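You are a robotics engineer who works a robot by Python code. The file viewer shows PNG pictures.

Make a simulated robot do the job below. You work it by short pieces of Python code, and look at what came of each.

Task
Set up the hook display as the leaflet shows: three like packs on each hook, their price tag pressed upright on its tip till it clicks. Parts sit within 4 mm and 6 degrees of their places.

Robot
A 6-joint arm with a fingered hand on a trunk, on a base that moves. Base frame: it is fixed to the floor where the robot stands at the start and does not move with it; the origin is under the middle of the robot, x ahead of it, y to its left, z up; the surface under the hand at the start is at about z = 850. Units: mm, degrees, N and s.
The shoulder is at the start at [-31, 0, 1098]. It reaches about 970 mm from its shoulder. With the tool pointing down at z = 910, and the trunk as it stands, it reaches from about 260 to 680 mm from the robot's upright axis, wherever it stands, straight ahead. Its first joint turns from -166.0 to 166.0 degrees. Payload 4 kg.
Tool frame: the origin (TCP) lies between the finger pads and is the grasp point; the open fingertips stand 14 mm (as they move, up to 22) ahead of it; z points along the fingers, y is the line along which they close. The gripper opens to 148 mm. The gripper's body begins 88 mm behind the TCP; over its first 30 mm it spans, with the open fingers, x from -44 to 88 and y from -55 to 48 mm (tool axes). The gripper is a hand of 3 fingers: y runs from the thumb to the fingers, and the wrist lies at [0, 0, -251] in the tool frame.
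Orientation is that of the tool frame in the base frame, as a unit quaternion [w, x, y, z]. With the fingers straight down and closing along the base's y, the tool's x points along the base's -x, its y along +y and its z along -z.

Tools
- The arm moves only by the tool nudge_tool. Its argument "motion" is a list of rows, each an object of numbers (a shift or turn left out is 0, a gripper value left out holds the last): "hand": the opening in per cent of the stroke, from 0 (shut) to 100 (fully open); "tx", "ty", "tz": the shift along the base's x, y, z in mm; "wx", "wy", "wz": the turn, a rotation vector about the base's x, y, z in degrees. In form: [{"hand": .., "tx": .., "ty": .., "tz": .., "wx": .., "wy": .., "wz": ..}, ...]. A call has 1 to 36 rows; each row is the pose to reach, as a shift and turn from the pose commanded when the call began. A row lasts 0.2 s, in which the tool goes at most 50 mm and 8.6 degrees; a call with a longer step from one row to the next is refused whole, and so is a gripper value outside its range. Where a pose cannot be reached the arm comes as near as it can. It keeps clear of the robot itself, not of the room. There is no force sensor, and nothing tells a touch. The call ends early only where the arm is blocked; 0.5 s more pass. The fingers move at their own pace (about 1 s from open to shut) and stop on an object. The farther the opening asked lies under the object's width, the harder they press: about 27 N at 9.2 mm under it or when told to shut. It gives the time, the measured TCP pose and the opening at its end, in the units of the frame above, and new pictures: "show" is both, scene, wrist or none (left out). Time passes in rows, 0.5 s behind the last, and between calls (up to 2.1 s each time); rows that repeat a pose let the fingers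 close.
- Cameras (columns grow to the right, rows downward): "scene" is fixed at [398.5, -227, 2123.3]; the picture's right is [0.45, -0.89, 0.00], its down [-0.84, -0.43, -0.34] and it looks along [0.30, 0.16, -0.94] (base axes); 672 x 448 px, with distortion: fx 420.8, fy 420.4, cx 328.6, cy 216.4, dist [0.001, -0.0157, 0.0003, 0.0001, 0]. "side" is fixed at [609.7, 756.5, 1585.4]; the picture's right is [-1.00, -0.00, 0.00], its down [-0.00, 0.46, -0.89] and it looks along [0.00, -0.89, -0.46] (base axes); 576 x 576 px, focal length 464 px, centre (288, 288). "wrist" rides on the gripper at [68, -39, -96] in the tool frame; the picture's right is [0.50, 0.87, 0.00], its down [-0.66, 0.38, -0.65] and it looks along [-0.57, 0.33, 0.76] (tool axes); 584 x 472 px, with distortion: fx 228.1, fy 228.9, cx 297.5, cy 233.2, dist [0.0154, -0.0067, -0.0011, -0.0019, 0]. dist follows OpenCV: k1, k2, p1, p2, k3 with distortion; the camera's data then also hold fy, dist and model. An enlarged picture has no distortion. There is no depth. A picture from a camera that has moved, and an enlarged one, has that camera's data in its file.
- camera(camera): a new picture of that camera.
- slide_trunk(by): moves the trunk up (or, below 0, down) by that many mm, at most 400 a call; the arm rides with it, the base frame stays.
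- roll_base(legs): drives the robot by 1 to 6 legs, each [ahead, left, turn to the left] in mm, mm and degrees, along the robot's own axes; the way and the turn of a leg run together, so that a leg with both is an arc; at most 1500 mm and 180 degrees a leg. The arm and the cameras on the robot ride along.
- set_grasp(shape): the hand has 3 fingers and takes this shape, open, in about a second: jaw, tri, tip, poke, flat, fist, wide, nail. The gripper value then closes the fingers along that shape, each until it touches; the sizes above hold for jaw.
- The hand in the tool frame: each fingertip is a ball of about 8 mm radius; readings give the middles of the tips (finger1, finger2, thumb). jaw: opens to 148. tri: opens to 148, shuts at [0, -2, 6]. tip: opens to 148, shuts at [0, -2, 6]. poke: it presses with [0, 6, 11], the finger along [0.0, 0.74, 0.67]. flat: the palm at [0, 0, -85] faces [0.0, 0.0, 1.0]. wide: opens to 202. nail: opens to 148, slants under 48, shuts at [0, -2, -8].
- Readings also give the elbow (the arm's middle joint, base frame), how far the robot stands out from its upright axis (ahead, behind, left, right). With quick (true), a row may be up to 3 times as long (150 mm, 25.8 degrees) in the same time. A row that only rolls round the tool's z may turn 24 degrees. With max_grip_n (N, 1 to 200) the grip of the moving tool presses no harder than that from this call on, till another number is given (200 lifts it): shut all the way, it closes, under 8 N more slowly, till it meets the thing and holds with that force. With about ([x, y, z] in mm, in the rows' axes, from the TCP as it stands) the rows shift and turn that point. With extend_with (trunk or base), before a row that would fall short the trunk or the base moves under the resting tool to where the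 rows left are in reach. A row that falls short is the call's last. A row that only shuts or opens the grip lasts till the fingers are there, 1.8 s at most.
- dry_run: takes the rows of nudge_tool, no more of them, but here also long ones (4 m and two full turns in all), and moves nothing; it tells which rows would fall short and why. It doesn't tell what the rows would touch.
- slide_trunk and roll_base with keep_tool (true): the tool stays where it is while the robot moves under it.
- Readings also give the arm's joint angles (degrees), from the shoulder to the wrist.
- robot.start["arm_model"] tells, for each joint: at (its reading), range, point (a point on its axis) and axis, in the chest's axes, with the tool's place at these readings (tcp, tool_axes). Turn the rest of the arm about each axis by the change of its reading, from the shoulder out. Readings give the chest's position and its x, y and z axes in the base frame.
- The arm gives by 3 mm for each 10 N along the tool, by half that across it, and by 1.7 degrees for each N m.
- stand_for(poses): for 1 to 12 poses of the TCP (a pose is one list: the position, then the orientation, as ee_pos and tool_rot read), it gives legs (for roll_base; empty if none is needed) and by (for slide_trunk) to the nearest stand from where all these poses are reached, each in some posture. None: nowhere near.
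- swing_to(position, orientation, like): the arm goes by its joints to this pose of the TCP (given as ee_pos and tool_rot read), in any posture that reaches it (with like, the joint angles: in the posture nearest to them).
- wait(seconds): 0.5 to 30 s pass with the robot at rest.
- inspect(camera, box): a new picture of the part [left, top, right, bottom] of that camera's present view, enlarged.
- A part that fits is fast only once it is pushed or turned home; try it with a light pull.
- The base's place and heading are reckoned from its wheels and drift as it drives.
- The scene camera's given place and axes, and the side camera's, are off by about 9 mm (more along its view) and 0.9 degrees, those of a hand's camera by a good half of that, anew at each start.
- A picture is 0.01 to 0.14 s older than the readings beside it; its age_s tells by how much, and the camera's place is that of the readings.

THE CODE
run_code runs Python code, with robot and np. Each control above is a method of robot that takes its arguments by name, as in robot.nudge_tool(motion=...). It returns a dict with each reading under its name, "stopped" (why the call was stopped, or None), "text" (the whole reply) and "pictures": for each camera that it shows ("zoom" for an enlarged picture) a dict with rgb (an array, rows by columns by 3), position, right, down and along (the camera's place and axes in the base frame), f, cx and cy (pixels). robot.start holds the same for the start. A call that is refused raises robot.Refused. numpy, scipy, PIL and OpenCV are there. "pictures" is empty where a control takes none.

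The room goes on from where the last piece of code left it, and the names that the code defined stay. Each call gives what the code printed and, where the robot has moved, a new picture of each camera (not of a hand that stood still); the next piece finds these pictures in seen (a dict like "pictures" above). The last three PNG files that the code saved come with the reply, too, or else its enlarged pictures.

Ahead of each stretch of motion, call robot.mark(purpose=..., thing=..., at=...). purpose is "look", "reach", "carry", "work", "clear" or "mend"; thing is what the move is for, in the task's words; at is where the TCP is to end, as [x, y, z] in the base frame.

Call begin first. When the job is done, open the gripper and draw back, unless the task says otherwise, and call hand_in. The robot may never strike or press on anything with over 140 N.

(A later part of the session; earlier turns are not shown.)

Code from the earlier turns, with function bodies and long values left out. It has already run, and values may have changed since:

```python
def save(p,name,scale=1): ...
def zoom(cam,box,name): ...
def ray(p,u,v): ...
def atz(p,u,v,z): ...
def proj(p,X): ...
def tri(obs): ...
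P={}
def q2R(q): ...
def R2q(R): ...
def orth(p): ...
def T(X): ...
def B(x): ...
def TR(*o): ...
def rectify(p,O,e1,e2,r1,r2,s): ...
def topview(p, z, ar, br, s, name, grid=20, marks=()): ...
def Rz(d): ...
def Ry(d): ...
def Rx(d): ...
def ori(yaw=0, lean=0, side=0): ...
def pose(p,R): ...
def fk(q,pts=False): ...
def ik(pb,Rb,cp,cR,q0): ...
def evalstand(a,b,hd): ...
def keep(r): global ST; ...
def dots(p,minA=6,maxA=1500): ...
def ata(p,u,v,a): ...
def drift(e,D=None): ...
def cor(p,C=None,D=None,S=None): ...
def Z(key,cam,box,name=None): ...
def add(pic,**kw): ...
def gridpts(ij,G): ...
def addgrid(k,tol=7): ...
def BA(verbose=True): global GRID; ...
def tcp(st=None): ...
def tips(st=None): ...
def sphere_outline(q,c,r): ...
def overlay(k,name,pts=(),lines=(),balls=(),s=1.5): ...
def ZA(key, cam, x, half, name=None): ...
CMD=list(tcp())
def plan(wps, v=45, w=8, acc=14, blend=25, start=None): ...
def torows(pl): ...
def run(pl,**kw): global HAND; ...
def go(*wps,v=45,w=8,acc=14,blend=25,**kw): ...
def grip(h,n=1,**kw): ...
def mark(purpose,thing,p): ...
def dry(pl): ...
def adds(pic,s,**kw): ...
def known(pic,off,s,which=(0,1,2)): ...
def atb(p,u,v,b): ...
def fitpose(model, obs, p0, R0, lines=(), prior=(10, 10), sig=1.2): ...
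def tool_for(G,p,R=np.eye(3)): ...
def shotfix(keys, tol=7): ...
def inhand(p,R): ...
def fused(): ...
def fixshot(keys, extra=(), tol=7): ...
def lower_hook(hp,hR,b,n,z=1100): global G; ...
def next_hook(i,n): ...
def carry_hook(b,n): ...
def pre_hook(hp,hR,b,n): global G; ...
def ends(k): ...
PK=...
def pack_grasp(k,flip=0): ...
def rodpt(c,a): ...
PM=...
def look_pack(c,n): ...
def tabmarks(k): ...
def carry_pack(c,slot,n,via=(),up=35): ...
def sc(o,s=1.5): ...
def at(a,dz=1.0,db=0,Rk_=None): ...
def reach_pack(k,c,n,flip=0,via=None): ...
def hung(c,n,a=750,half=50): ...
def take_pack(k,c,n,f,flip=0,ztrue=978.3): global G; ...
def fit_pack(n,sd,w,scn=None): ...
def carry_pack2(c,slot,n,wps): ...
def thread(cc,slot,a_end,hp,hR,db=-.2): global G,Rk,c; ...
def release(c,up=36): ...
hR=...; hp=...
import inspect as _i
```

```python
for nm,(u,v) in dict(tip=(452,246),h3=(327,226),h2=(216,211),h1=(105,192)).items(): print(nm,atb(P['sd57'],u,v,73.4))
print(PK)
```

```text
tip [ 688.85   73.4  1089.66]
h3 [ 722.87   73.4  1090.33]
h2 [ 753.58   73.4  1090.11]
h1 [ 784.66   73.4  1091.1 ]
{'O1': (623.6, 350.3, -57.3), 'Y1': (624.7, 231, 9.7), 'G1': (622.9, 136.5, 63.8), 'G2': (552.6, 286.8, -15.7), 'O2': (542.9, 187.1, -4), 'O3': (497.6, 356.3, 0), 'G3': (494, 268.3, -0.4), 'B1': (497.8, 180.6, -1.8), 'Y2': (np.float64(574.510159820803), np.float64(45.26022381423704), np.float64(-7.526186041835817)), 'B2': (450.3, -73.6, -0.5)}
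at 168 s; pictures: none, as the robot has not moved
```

```python
print(list(P.keys()))
Z('lf1','scene',[400,40,520,160],'a.png')
Z('lf2','scene',[370,120,470,220],'b.png')
from PIL import Image
im=Image.fromarray(robot.start['pictures']['scene']['rgb']).resize((1344,896),Image.LANCZOS);im.save('c.png')
```

```text
['sd_hook', 'sc_hook', 'w_hook', 'sd_tag', 'sd_railL', 'sd_railR', 'sd_packs', 'sd_disp', 'sd_hook2', 'sc_packs', 'sc_tags', 'w_packs', 'sc_disp', 'sd_hand', 'sd_dbase', 'sc_railL', 'sc_railR', 'sd_tips', 'sd_shelf', 'sc_shelfL', 'sc_plan', 'sc_leaf', 'sd_leaf', 'sc_fin', 'sc_s2', 'sc0', 'sd_or', 'sc_robot', 'sd_robot', 'w0', 'sd0', 'w_f2', 'sd_f', 'w_legs', 'w1_peg', 'w1_hook', 'w1_packs', 'sd_peg1', 'sd_peg2', 'sc_peg1', 'sc_peg2', 'sd_tips1', 'sc_tips1', 'w1', 'sd2', 'w2', 'w2_stock', 'w2_stock2', 'w2f', 'w2_hd', 'sc_y', 'sd3', 'w3', 'sd4', 'w4', 'sc4', 'w5', 'sd5', 'w5b', 'sd6', 'w6', 'sc6', 'w6b', 'sd7', 'w7', 'sc7', 'sd8', 'w8', 'sc8', 'sd9', 'w9', 'sc9', 'sd10', 'w10', 'sc10', 'sd11', 'w11', 'sc11', 'sd12', 'w12', 'sc12', 'sd13', 'w13', 'sd14', 'w14', 'sd15', 'w15', 'sd16', 'w16', 'sc16', 'w16b', 'sd17', 'w17', 'sc17', 'w17b', 'sd17b', 'sd17c', 'sc17c', 'sd18', 'w18', 'sc18', 'sd18t', 'w18b', 'sc18t', 'sd19', 'w19', 'sc19', 'sd20', 'w20', 'sc20', 'w21', 'sd21', 'sc21', 'sd22a', 'sd22', 'w22', 'sd23', 'w23', 'sc23', 'w23b', 'sd23t', 'sc23t', 'sd24', 'w24', 'sc24', 'w24b', 'sd24t', 'sc24t', 'w24z', 'sd25', 'w25', 'sc25', 'w25b', 'sd26', 'w26', 'w26b', 'sd27', 'w27', 'w28', 'sd28', 'sc28', 'sd29', 'w29', 'sd30', 'w30', 'sc30', 'w30b', 'sd30t', 'sc30t', 'sd31', 'w31', 'sc31', 'w31b', 'sd32', 'w32', 'sc32', 'sd33', 'w33', 'w33c', 'w33b', 'sc33', 'sd33t', 'sc33t', 'sd34', 'w34', 'sd35', 'sc35', 'w35', 'sd35b', 'w36', 'sd36', 'sd37', 'w37', 'sc37', 'w37b',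 'sd38', 'sc38', 'sd38b', 'w39', 'w40', 'w41', 'sd41', 'sd42', 'w42', 'sc42', 'w42b', 'sd43', 'w43', 'sc43', 'w43b', 'sd44', 'w44', 'w45', 'sdh45', 'sch45', 'sd46', 'w46', 'sc46', 'w46b', 'sd46p', 'w46p', 'sd47', 'w47', 'sc47', 'w47b', 'sd48', 'w48', 'w49', 'sdh49', 'sch49', 'sd50', 'w50', 'sc50', 'w50b', 'sd51', 'w51', 'w52', 'sdh52', 'sch52', 'sd53', 'w53', 'sc53', 'w53b', 'sd54', 'w54', 'w55', 'sdh55', 'sch55', 'sd56', 'w56', 'sc56', 'w56b', 'sd56p', 'sd57', 'w57']
at 168 s; pictures: a.png, b.png, c.png
```

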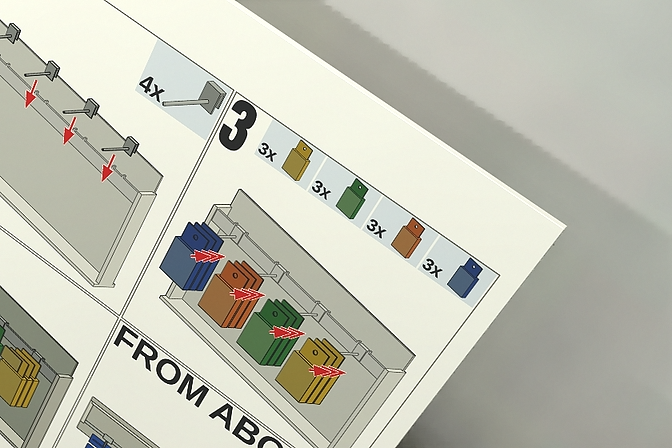

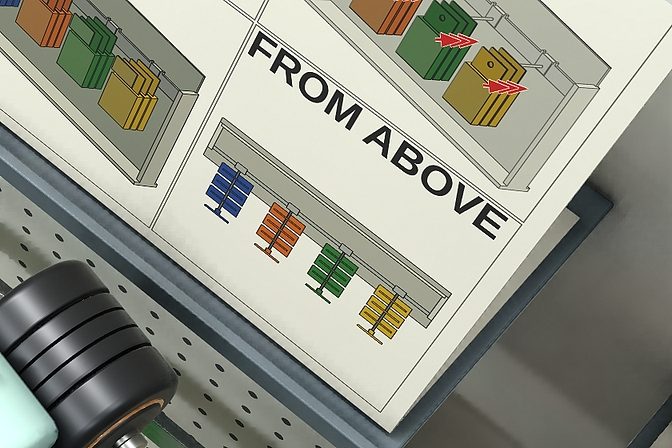

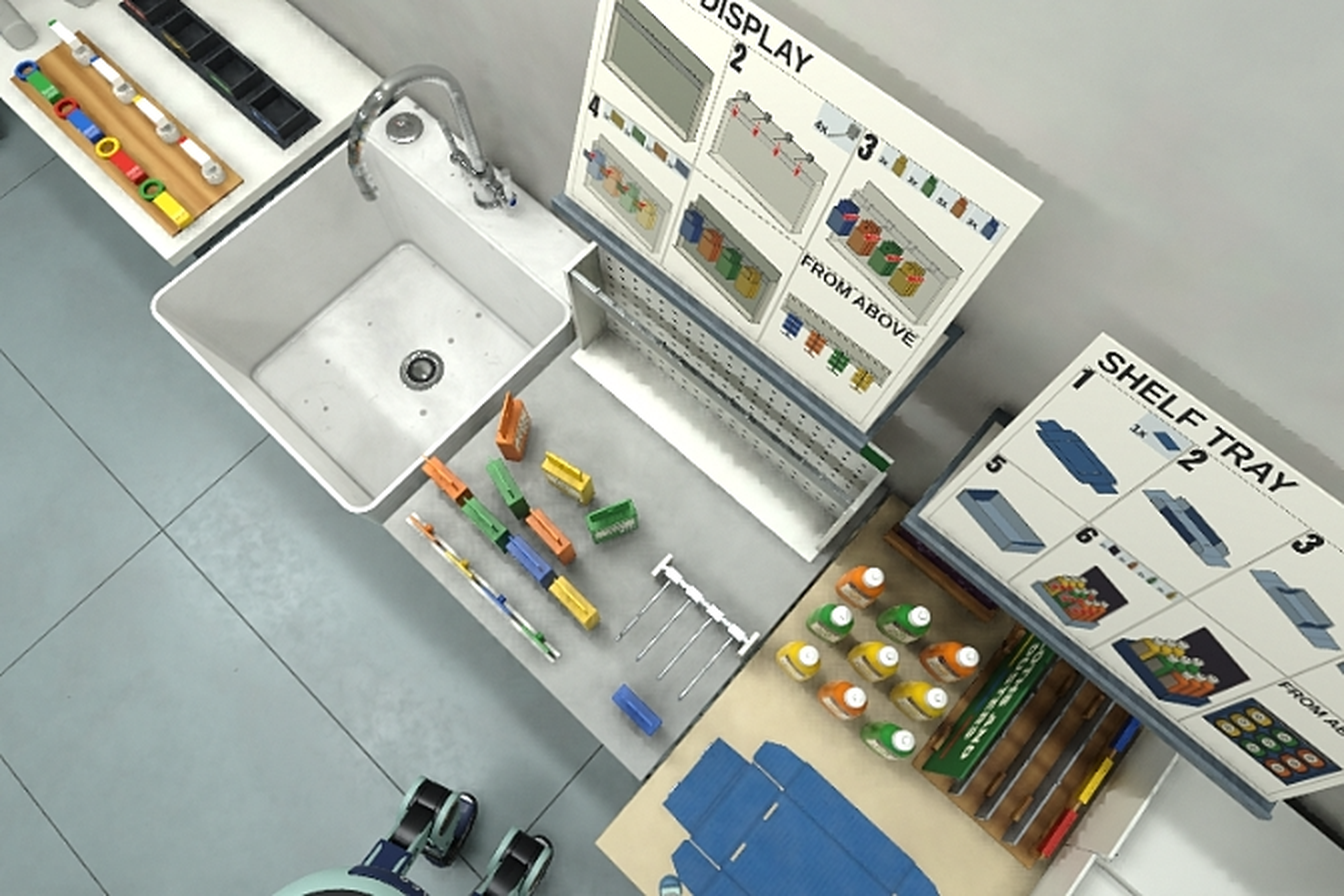

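```python
release('green')
p,R=pack_grasp('O1');print(p)
f=reach_pack('O1','orange',58,via=[(np.array([665,130,1140.]),None,18),(p+[3,-25,150],R,20),(p+[0,0,110],R,20)]);hung('green',58)
```

```text
t 169.6 rows 6 tcp [ 722.38   49.69 1137.  ] err [-1.04  0.37 -1.28] [ 0.16 -0.21  0.17] gap 16.6 tips [[14.6, 8.3, 6.2], [-13.8, 8.1, 6.1], [-0.6, -16.7, 6.2]] q [12. 29.  0. 56.  4. 84. -7.]
[610.49 338.32 979.5 ]
t 174.2 rows 19 tcp [610.56 338.11 978.7 ] err [ 0.06 -0.22 -0.8 ] [-0.09  0.21  0.27] gap 28.2 tips [[19.9, 11.0, 5.6], [-19.9, 11.5, 5.7], [0.6, -22.3, 6.0]] q [-21.  22.   0.  96.  -4.  54.  81.]
read-CMD [ 0.06 -0.22 -0.8 ] cam-CMD [ 0.7  -0.18 -1.16]
at 174 s; pictures: scene, wrist, side, b.png, a.png, c.png
```

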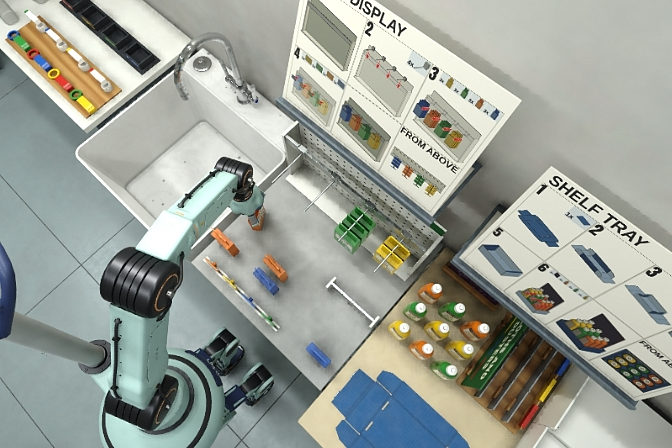

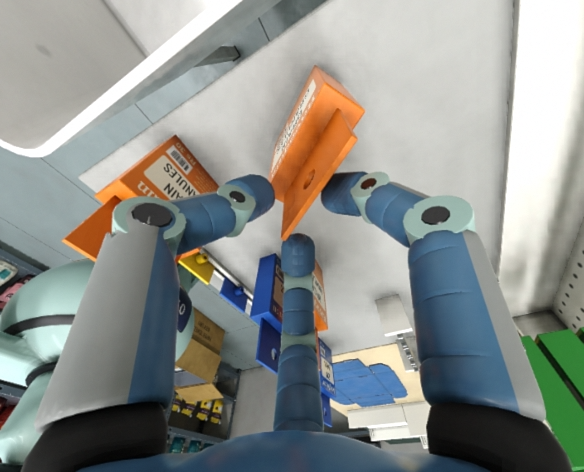

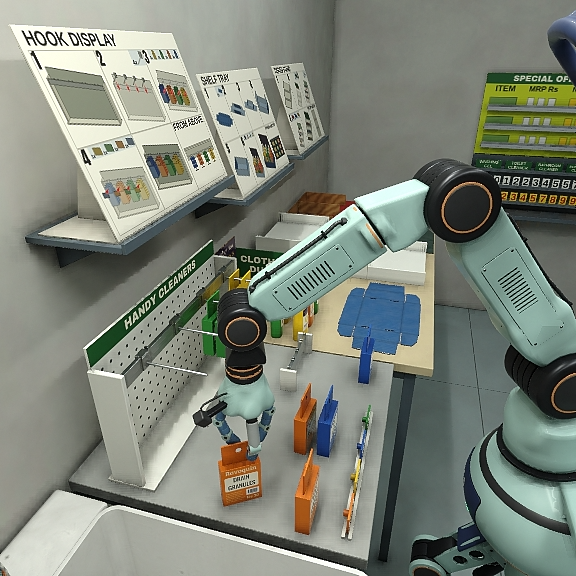

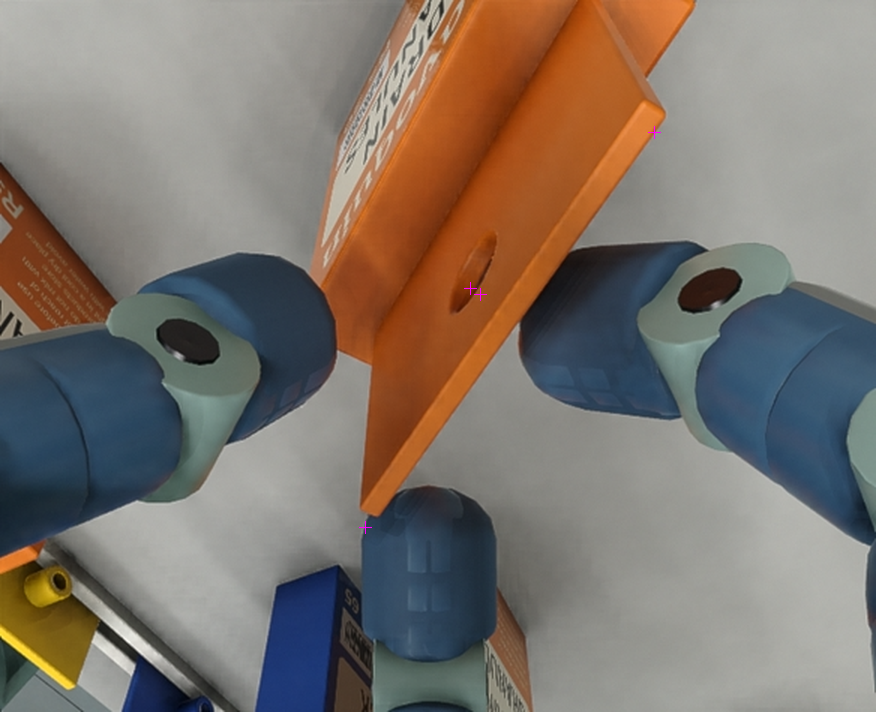

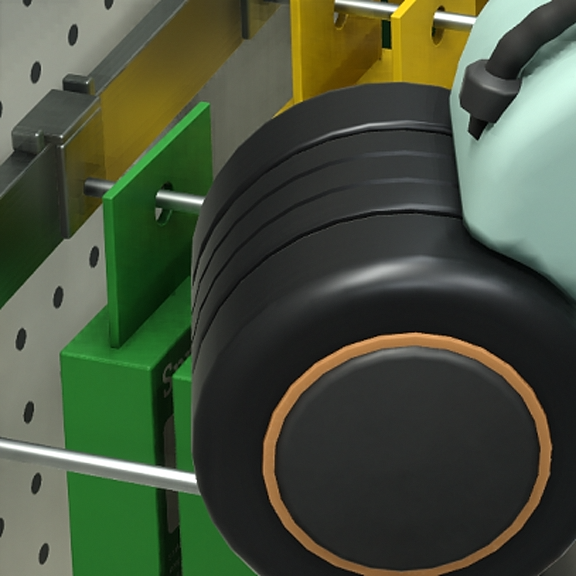

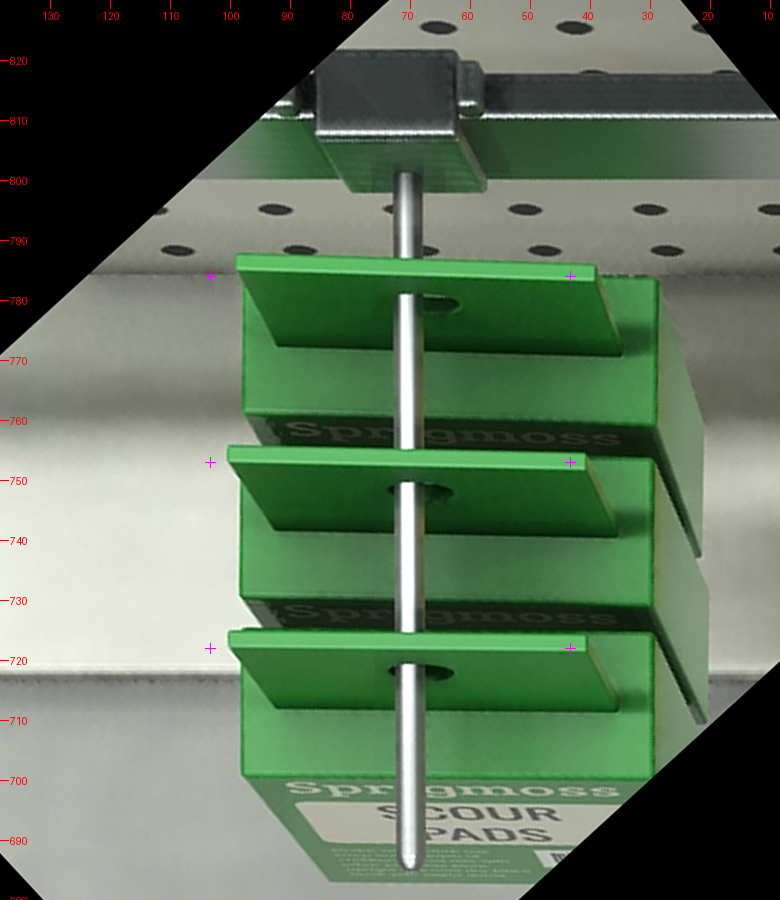

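```python
ZA('sd58','side',np.array([623.6,350.3,960.]),60,'a.png'); print(PM)
```

```text
{'hole': (0, 0, 0), 'holeF': (-1.5, 0, 0), 'TL': (0, 29.6, 15.6), 'TR': (0, -29.6, 15.6), 'BFL': (-12.7, 35.7, -28.3), 'BFR': (-12.7, -35.7, -28.3), 'BBL': (12.7, 35.7, -28.3), 'BBR': (12.7, -35.7, -28.3), 'LFL': (-12.7, 35.7, -118), 'LBL': (12.7, 35.7, -118), 'tabFL': (-1.4, 29.8, -28.3)}
at 174 s; pictures: a.png
```

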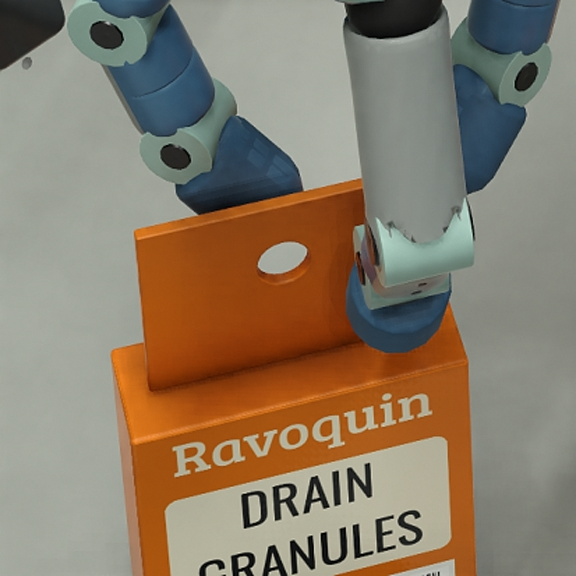

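```python
a,b,y=PK['O1']
for nm,(u,v),z in [('TL',(136,233),983.2),('holeF',(284,262),967.6),('BFL',(131,447),939.3),('BFR',(468,358),939.3),('BBL',(110,351),939.3)]:
    X=atz(cor(P['sd58']),u+.5,v+.5,z);print(nm,Rz(y).T@(T(X)-[a,b,967.6]),PM[nm])
print(Rz(y).T@(f-[a,b,967.6]))
```

```text
TL [ 1.4  29.92 15.6 ] (0, 29.6, 15.6)
holeF [-0.21  0.36  0.  ] (-1.5, 0, 0)
BFL [-12.91  36.35 -28.3 ] (-12.7, 35.7, -28.3)
BFR [-10.63 -35.52 -28.3 ] (-12.7, -35.7, -28.3)
BBL [ 13.27  36.43 -28.3 ] (12.7, 35.7, -28.3)
[  3.37 -17.28  10.92]
at 174 s; pictures: none, as the robot has not moved
```

```python
take_pack('O1','orange',58,f); p=CMD[0].copy()
carry_pack2('orange',0,59,lambda pt,Rt:[(p+[0,0,30],None,0,20),(p+[0,-8,95],None,0),(np.array([622,262,1108.]),ori(-90-22)@np.eye(3),0),(pt+[-22,0,3],Rt,0)])
```

```text
trim [0. 0. 0.]
t 175.8 rows 3 tcp [610.53 338.2  978.5 ] err [ 0.04 -0.12 -1.  ] [-0.09  0.21  0.27] gap 3.8 tips [[5.4, 4.4, 4.7], [-6.2, 4.6, 3.8], [-0.4, -8.4, 4.8]] q [-21.  22.   0.  96.  -4.  54.  81.]
G [17.28 -3.07 10.22]
t 179.7 rows 18 tcp [ 675.54  176.49 1097.2 ] err [-2.34  0.54 -3.1 ] [-0.22  0.15 -0.03] gap 3.8 tips [[5.2, 5.3, 3.8], [-6.2, 4.6, 3.8], [-0.4, -8.4, 4.8]] q [-3. 10.  0. 93. -2. 52.  5.]
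read-CMD [-2.34  0.54 -3.1 ] cam-CMD [-1.33 -0.28 -1.24]
at 180 s; pictures: scene, wrist, side, a.png, b.png, c.png
```

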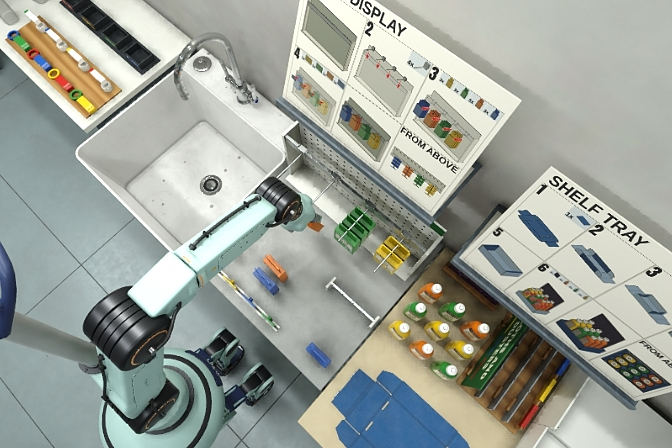

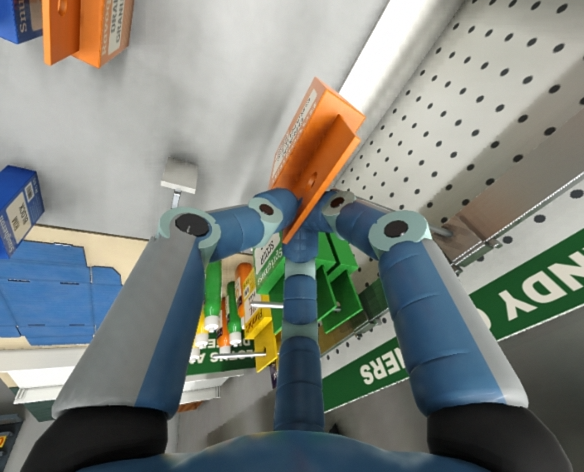

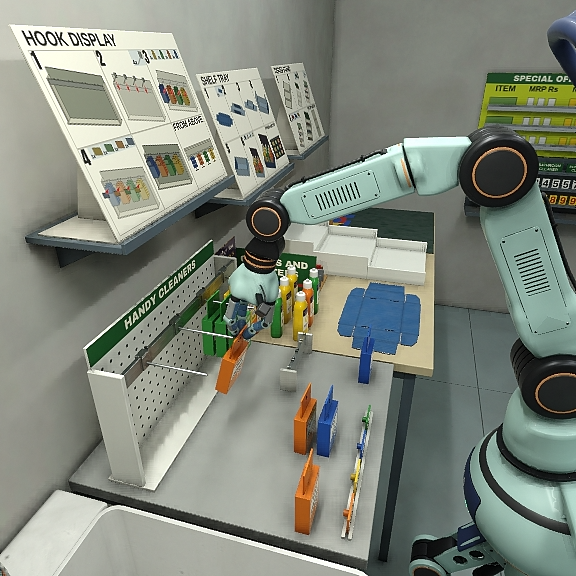

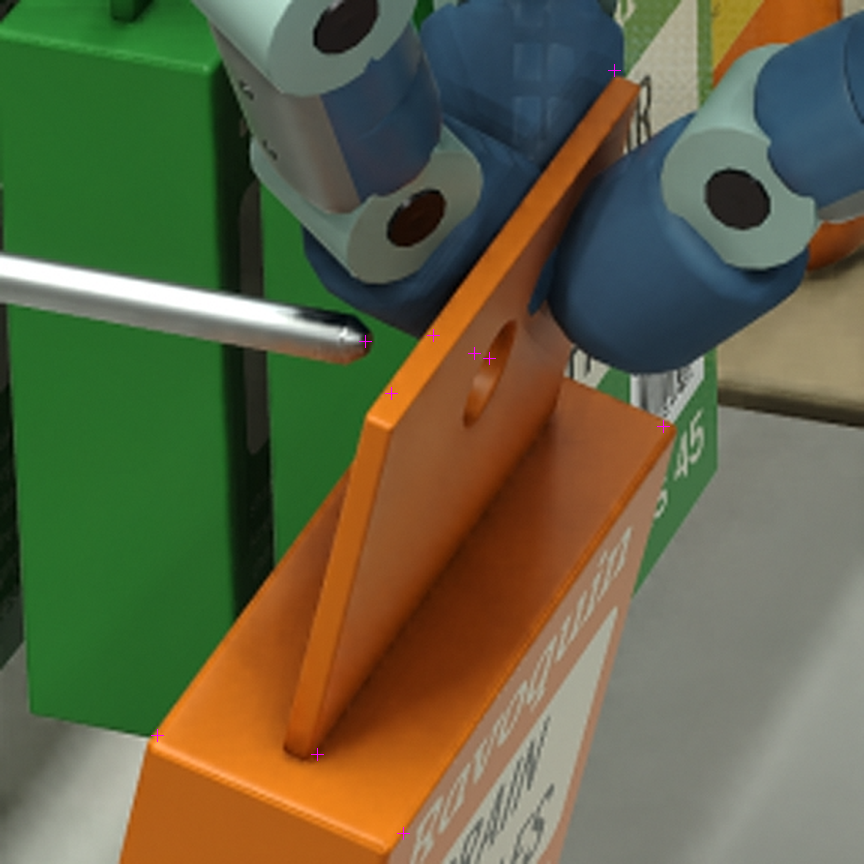

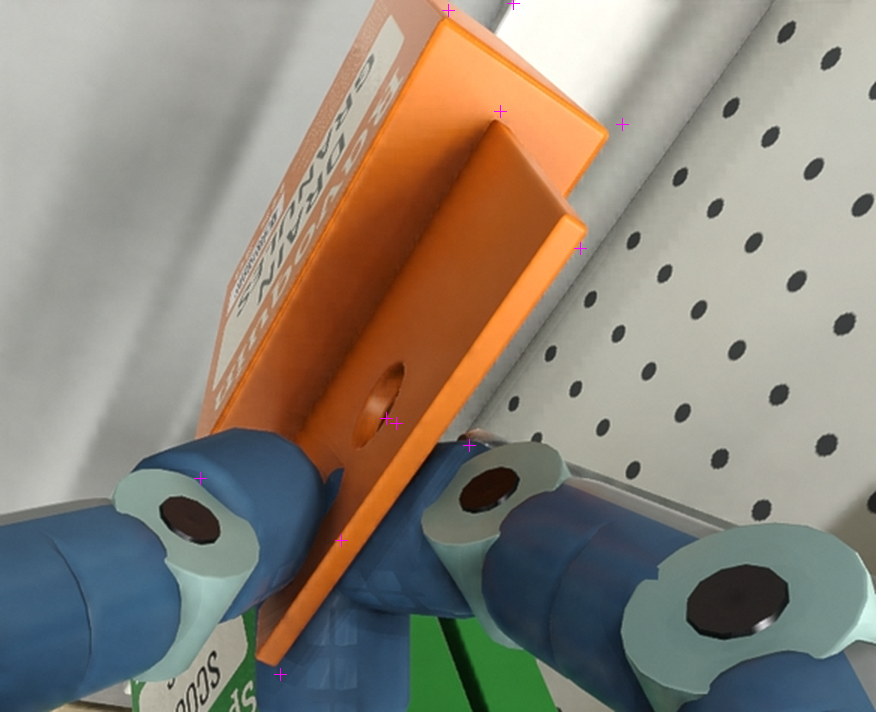

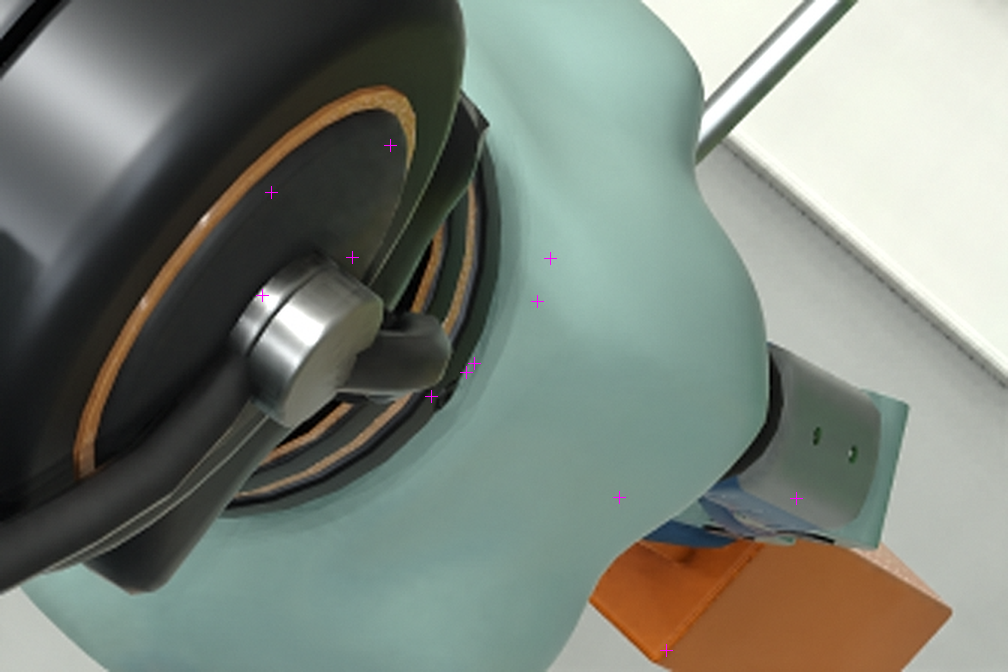

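```python
hp,hR=fit_pack(59,dict(TL=(377,421),TR=(627,80),holeF=(490,372),BFL=(386,852),BBL=(150,742),BFR=(675,429),tabFL=(308,760)),dict(TL=(577,221),TR=(267,661),holeF=(379,404),BFL=(446,17),BBL=(608,135),tabFL=(494,120)))
print(rodpt('orange',678))
```

```text
w59b 63 [-1.1  -0.58]
shot [ 0.08  0.23 -1.37 -0.11 -0.01 -0.08] rms 0.21970910443540262
fit [ 677.42  194.17 1088.65] rot [ -2.42 -16.22  -2.04] rms 1.9661068897842877 sd [0.18 0.19 0.22 0.26 0.32 0.2 ]
expected [ 678.    193.3  1089.75] tcp-hole [  0.47 -18.23  11.65]
[ 678.    193.3  1088.75]
at 180 s; pictures: 452_zoom.png
```

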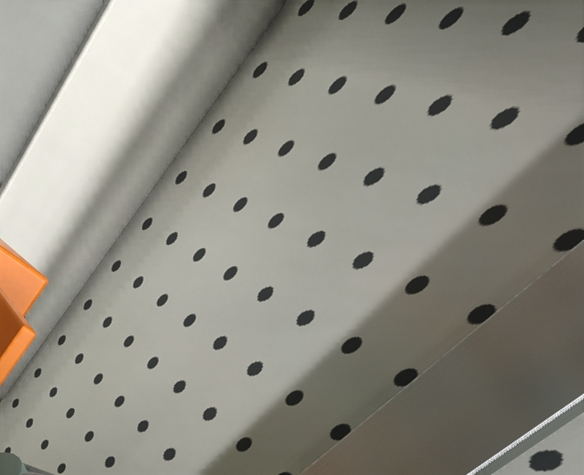

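```python
thread('orange',0,779,hp,hR)
fused()
ZA('sd60','side',rodpt('orange',770)+[0,0,-15],60,'a.png');Z('w60','wrist',[190,60,490,300],'b.png')
```

```text
t 182.8 rows 13 tcp [ 780.05  174.92 1101.9 ] err [-0.4   0.42 -1.02] [-0.29 -0.3   0.06] gap 3.8 tips [[4.6, 5.0, 4.2], [-6.2, 4.6, 3.8], [-0.4, -8.4, 4.8]] q [-1. 28.  0. 64.  2. 65. -0.]
wrist [ 720.93  162.95 1346.48]
read-CMD [-0.4   0.42 -1.02] cam-CMD [ 1.62  0.39 -0.37]
at 183 s; pictures: scene, wrist, side, a.png, b.png
```

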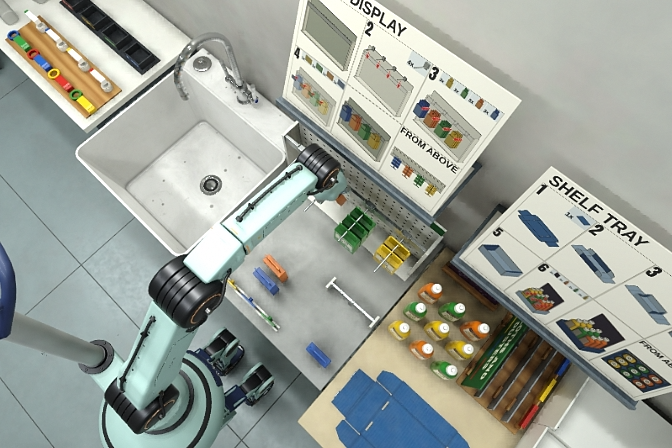

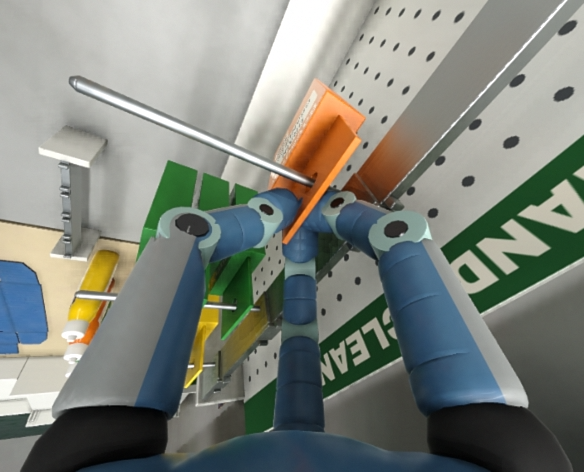

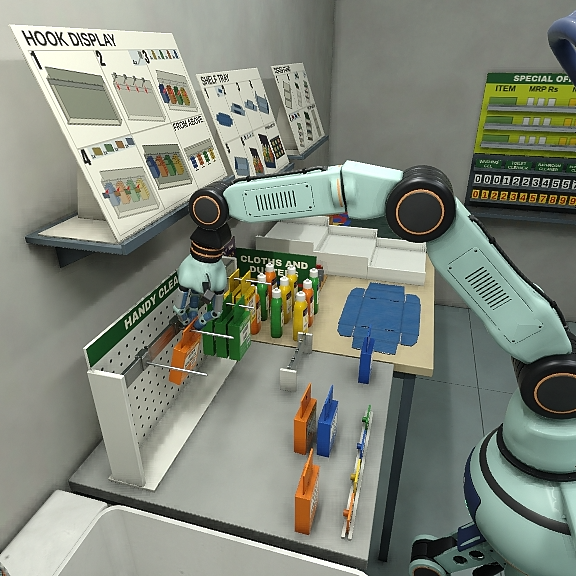

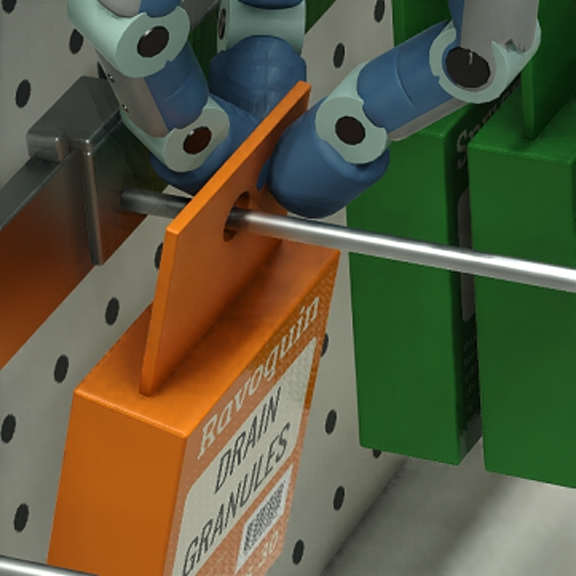

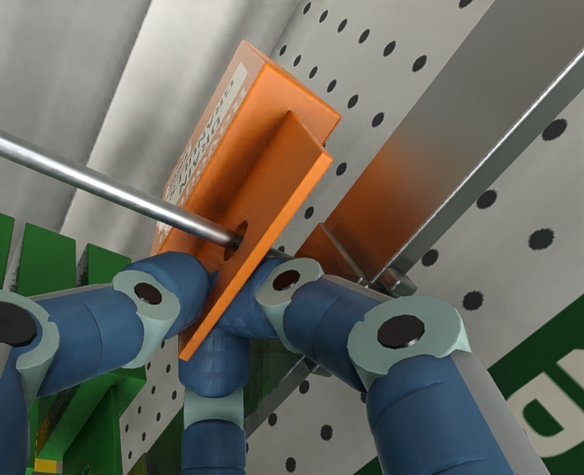

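```python
release('orange')
f=reach_pack('O3','orange',61);hung('orange',61)
```

```text
t 184.5 rows 6 tcp [ 774.25  170.41 1138.2 ] err [-1.21  0.91 -0.72] [-0.26 -0.46  0.06] gap 18.4 tips [[13.8, 8.2, 5.6], [-13.7, 7.9, 5.0], [0.5, -17.0, 4.8]] q [-0. 26.  0. 61.  2. 70. -1.]
t 188.5 rows 16 tcp [499.69 339.05 977.2 ] err [-0.91  0.25 -2.3 ] [-0.16 -0.02  0.52] gap 27.4 tips [[19.0, 11.1, 6.4], [-19.5, 11.3, 5.9], [-0.2, -22.6, 5.5]] q [-27.  10.   0. 117.  -6.  46.  31.]
read-CMD [-0.91  0.25 -2.3 ] cam-CMD [-0.21 -1.11 -0.2 ]
at 190 s; pictures: scene, wrist, side, b.png, a.png, c.png
```

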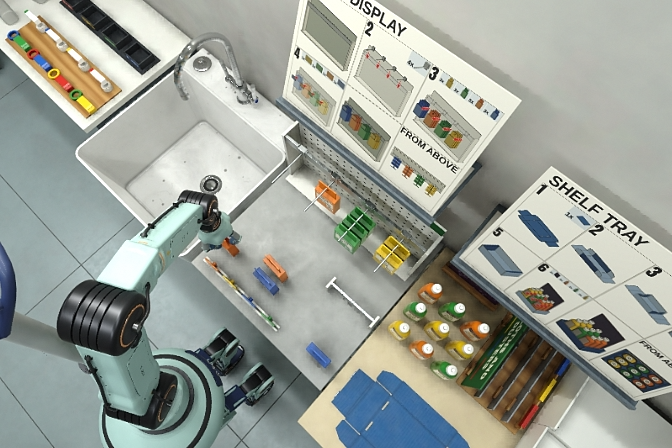

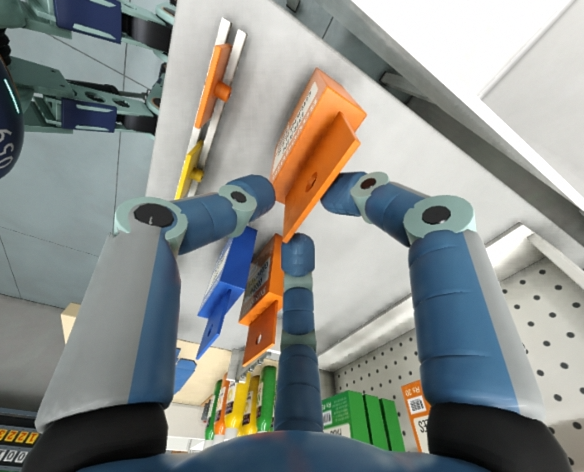

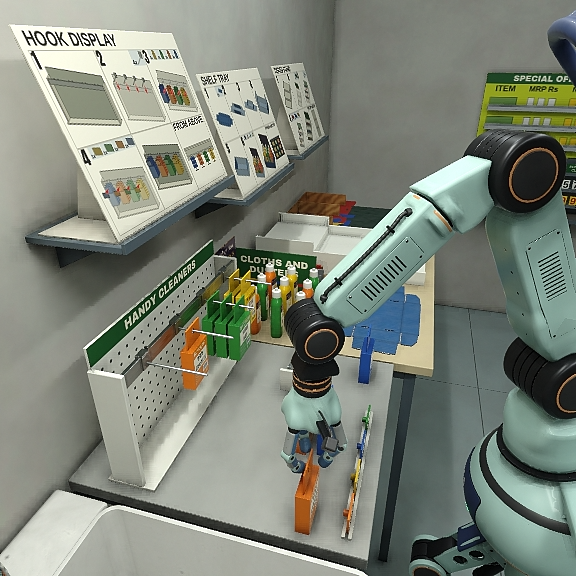

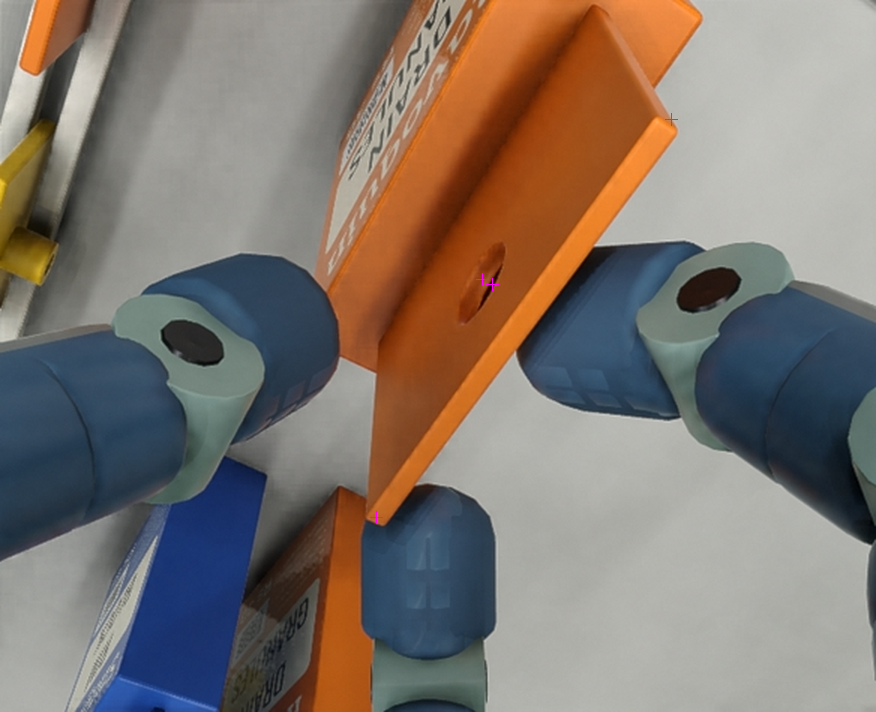

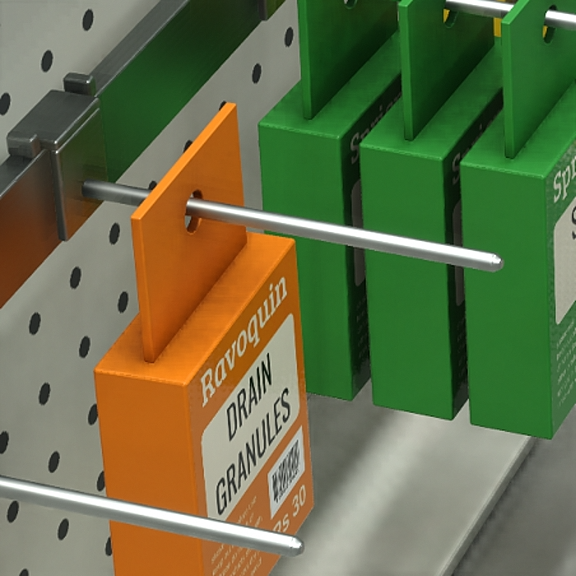

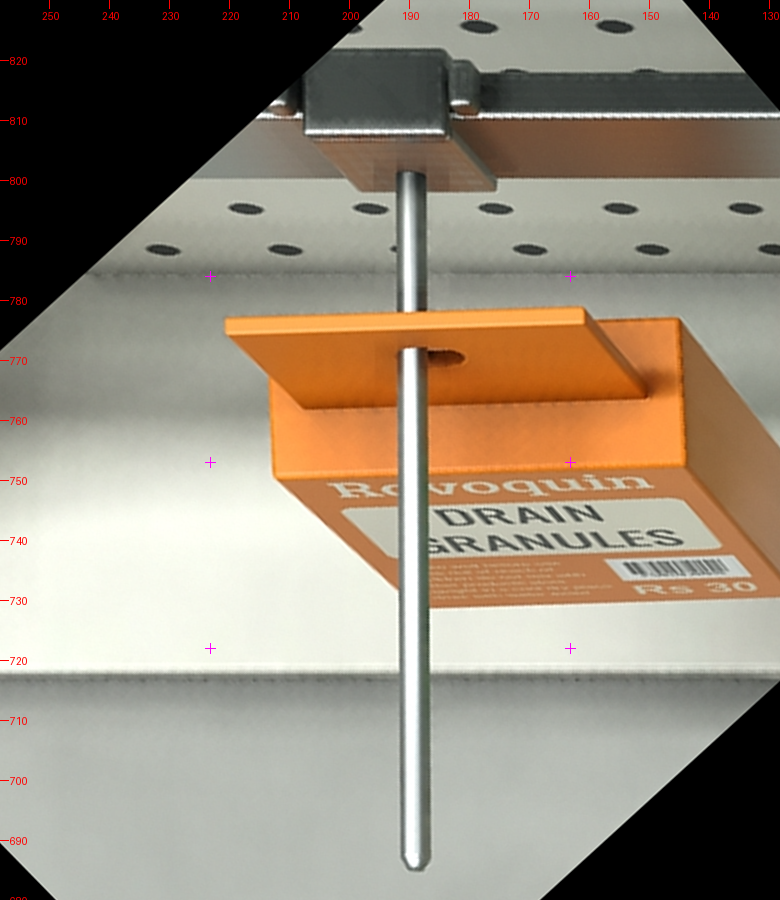

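```python
Z('w61t','wrist',[140,0,300,130],'a.png');Z('w61u','wrist',[140,120,260,217],'b.png')
ZA('sd61t','side',np.array([425,320,870.]),70,'c.png')
```

```text
at 190 s; pictures: a.png, b.png, c.png
```

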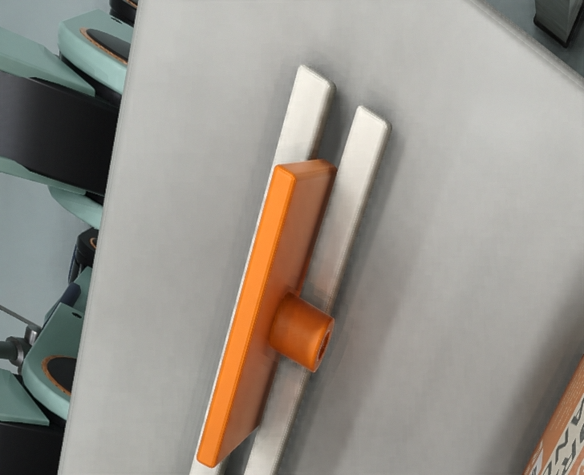

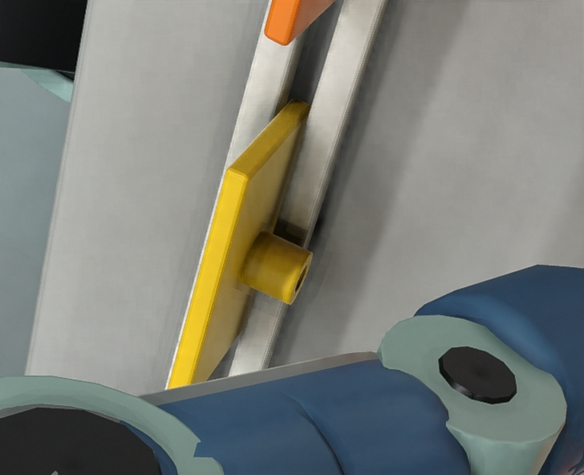

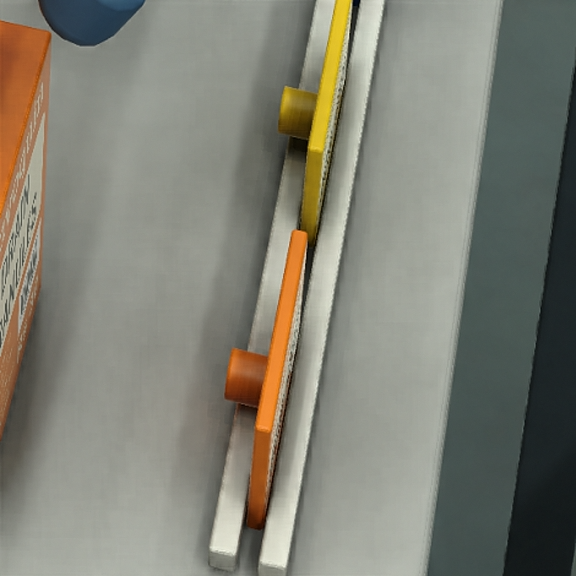

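```python
take_pack('O3','orange',61,f); p=CMD[0].copy()
carry_pack2('orange',1,62,lambda pt,Rt:[(p+[0,0,30],None,0,20),(p+[25,-8,85],None,0),(np.array([605,275,1104.]),None,0),(pt+[-22,0,3],Rt,0)])
```

```text
trim [0. 0. 0.]
t 191.5 rows 3 tcp [499.62 338.93 977.2 ] err [-0.98  0.13 -2.3 ] [-0.07 -0.09  0.52] gap 5.5 tips [[4.4, 4.3, 3.8], [-6.0, 5.3, 3.3], [0.3, -9.1, 5.5]] q [-27.  10.   0. 117.  -6.  46.  31.]
G [17.93 -2.14  9.95]
t 195.2 rows 16 tcp [ 678.23  176.92 1097.5 ] err [ 0.13  1.59 -2.34] [-0.09  0.17  0.41] gap 5.1 tips [[4.4, 4.3, 3.8], [-6.0, 5.3, 3.3], [0.3, -9.1, 5.5]] q [-2. 14.  0. 86. -1. 61.  4.]
read-CMD [ 0.13  1.59 -2.34] cam-CMD [ 0.77  0.8  -1.34]
at 195 s; pictures: scene, wrist, side, a.png, b.png, c.png
```

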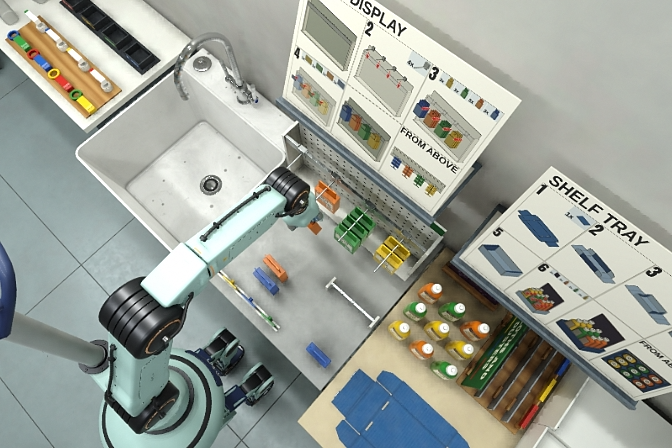

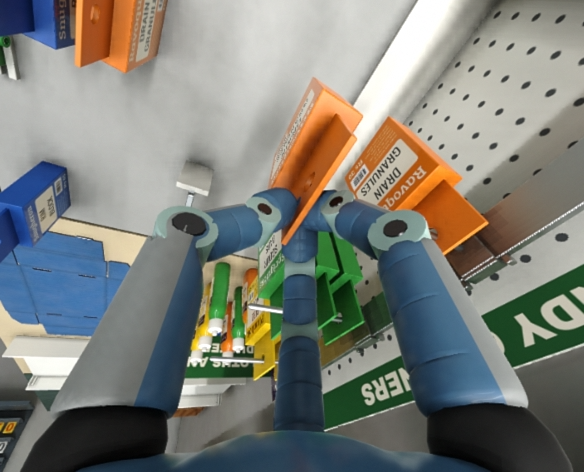

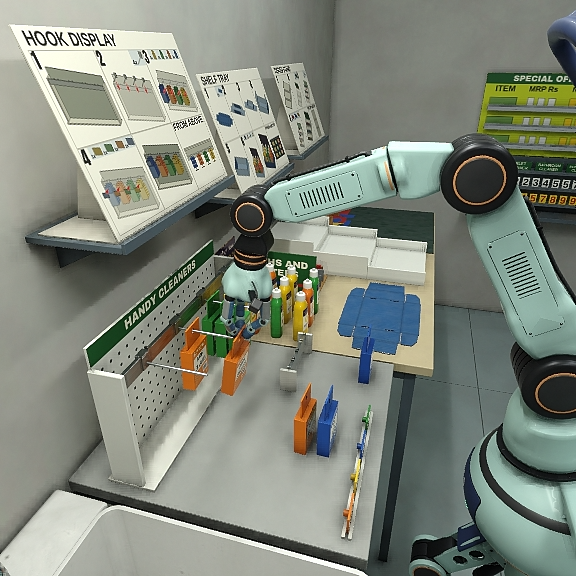

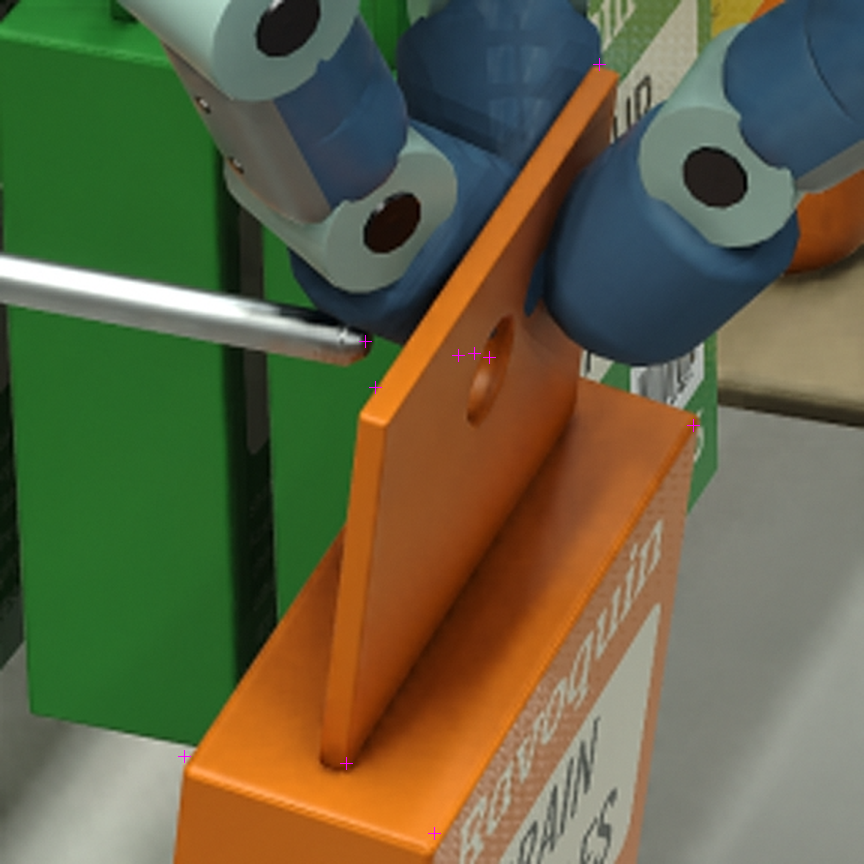

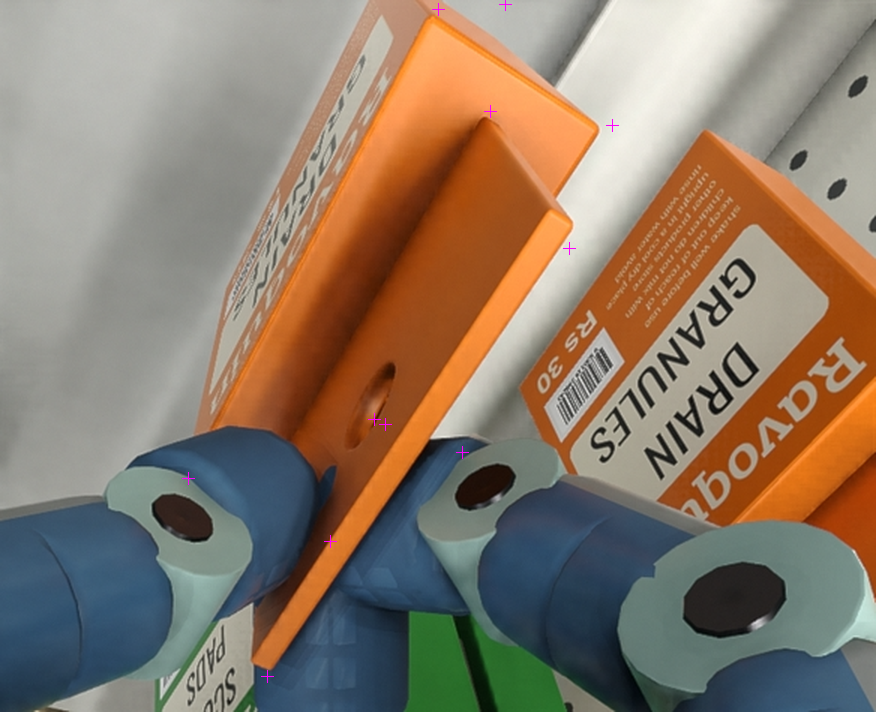

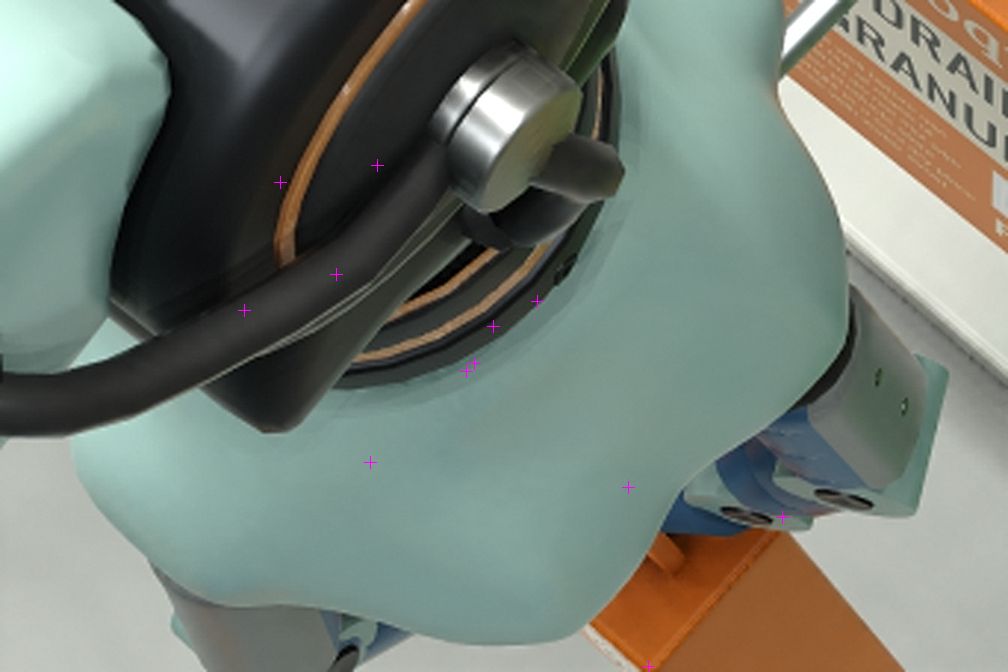

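```python
hp,hR=fit_pack(62,dict(TL=(372,414),TR=(606,69),holeF=(491,369),BFL=(430,852),BBL=(188,768),BFR=(697,420),tabFL=(348,769)),dict(TL=(562,217),TR=(262,665),holeF=(371,405),BFL=(431,15),BBL=(599,129),tabFL=(484,117)))
assert np.linalg.norm((hp-rodpt('orange',678))[1:])<2.5
thread('orange',1,758.0,hp,hR)
fused()
ZA('sd63','side',rodpt('orange',765)+[0,0,-15],60,'a.png');Z('w63','wrist',[190,60,490,300],'b.png')
```

```text
w62b 37 [-0.11 -0.5 ]
shot [-0.11  0.38 -0.65 -0.06  0.04 -0.09] rms 0.17650037173450342
fit [ 677.45  193.73 1088.71] rot [ -2.64 -10.26  -0.49] rms 1.7959263523895936 sd [0.14 0.19 0.19 0.31 0.31 0.19]
expected [ 678.    193.3  1089.75] tcp-hole [  0.64 -18.41  11.13]
t 198.1 rows 12 tcp [ 758.    172.86 1101.5 ] err [-1.1  -1.36 -0.28] [-0.14 -0.22  0.41] gap 5.0 tips [[4.4, 4.3, 3.8], [-5.5, 3.8, 2.6], [0.3, -9.1, 5.5]] q [-1. 28.  0. 63.  2. 72.  1.]
wrist [ 725.39  162.57 1350.24]
read-CMD [-1.1  -1.36 -0.28] cam-CMD [-0.21 -0.68  0.18]
at 198 s; pictures: scene, wrist, side, a.png, b.png
```

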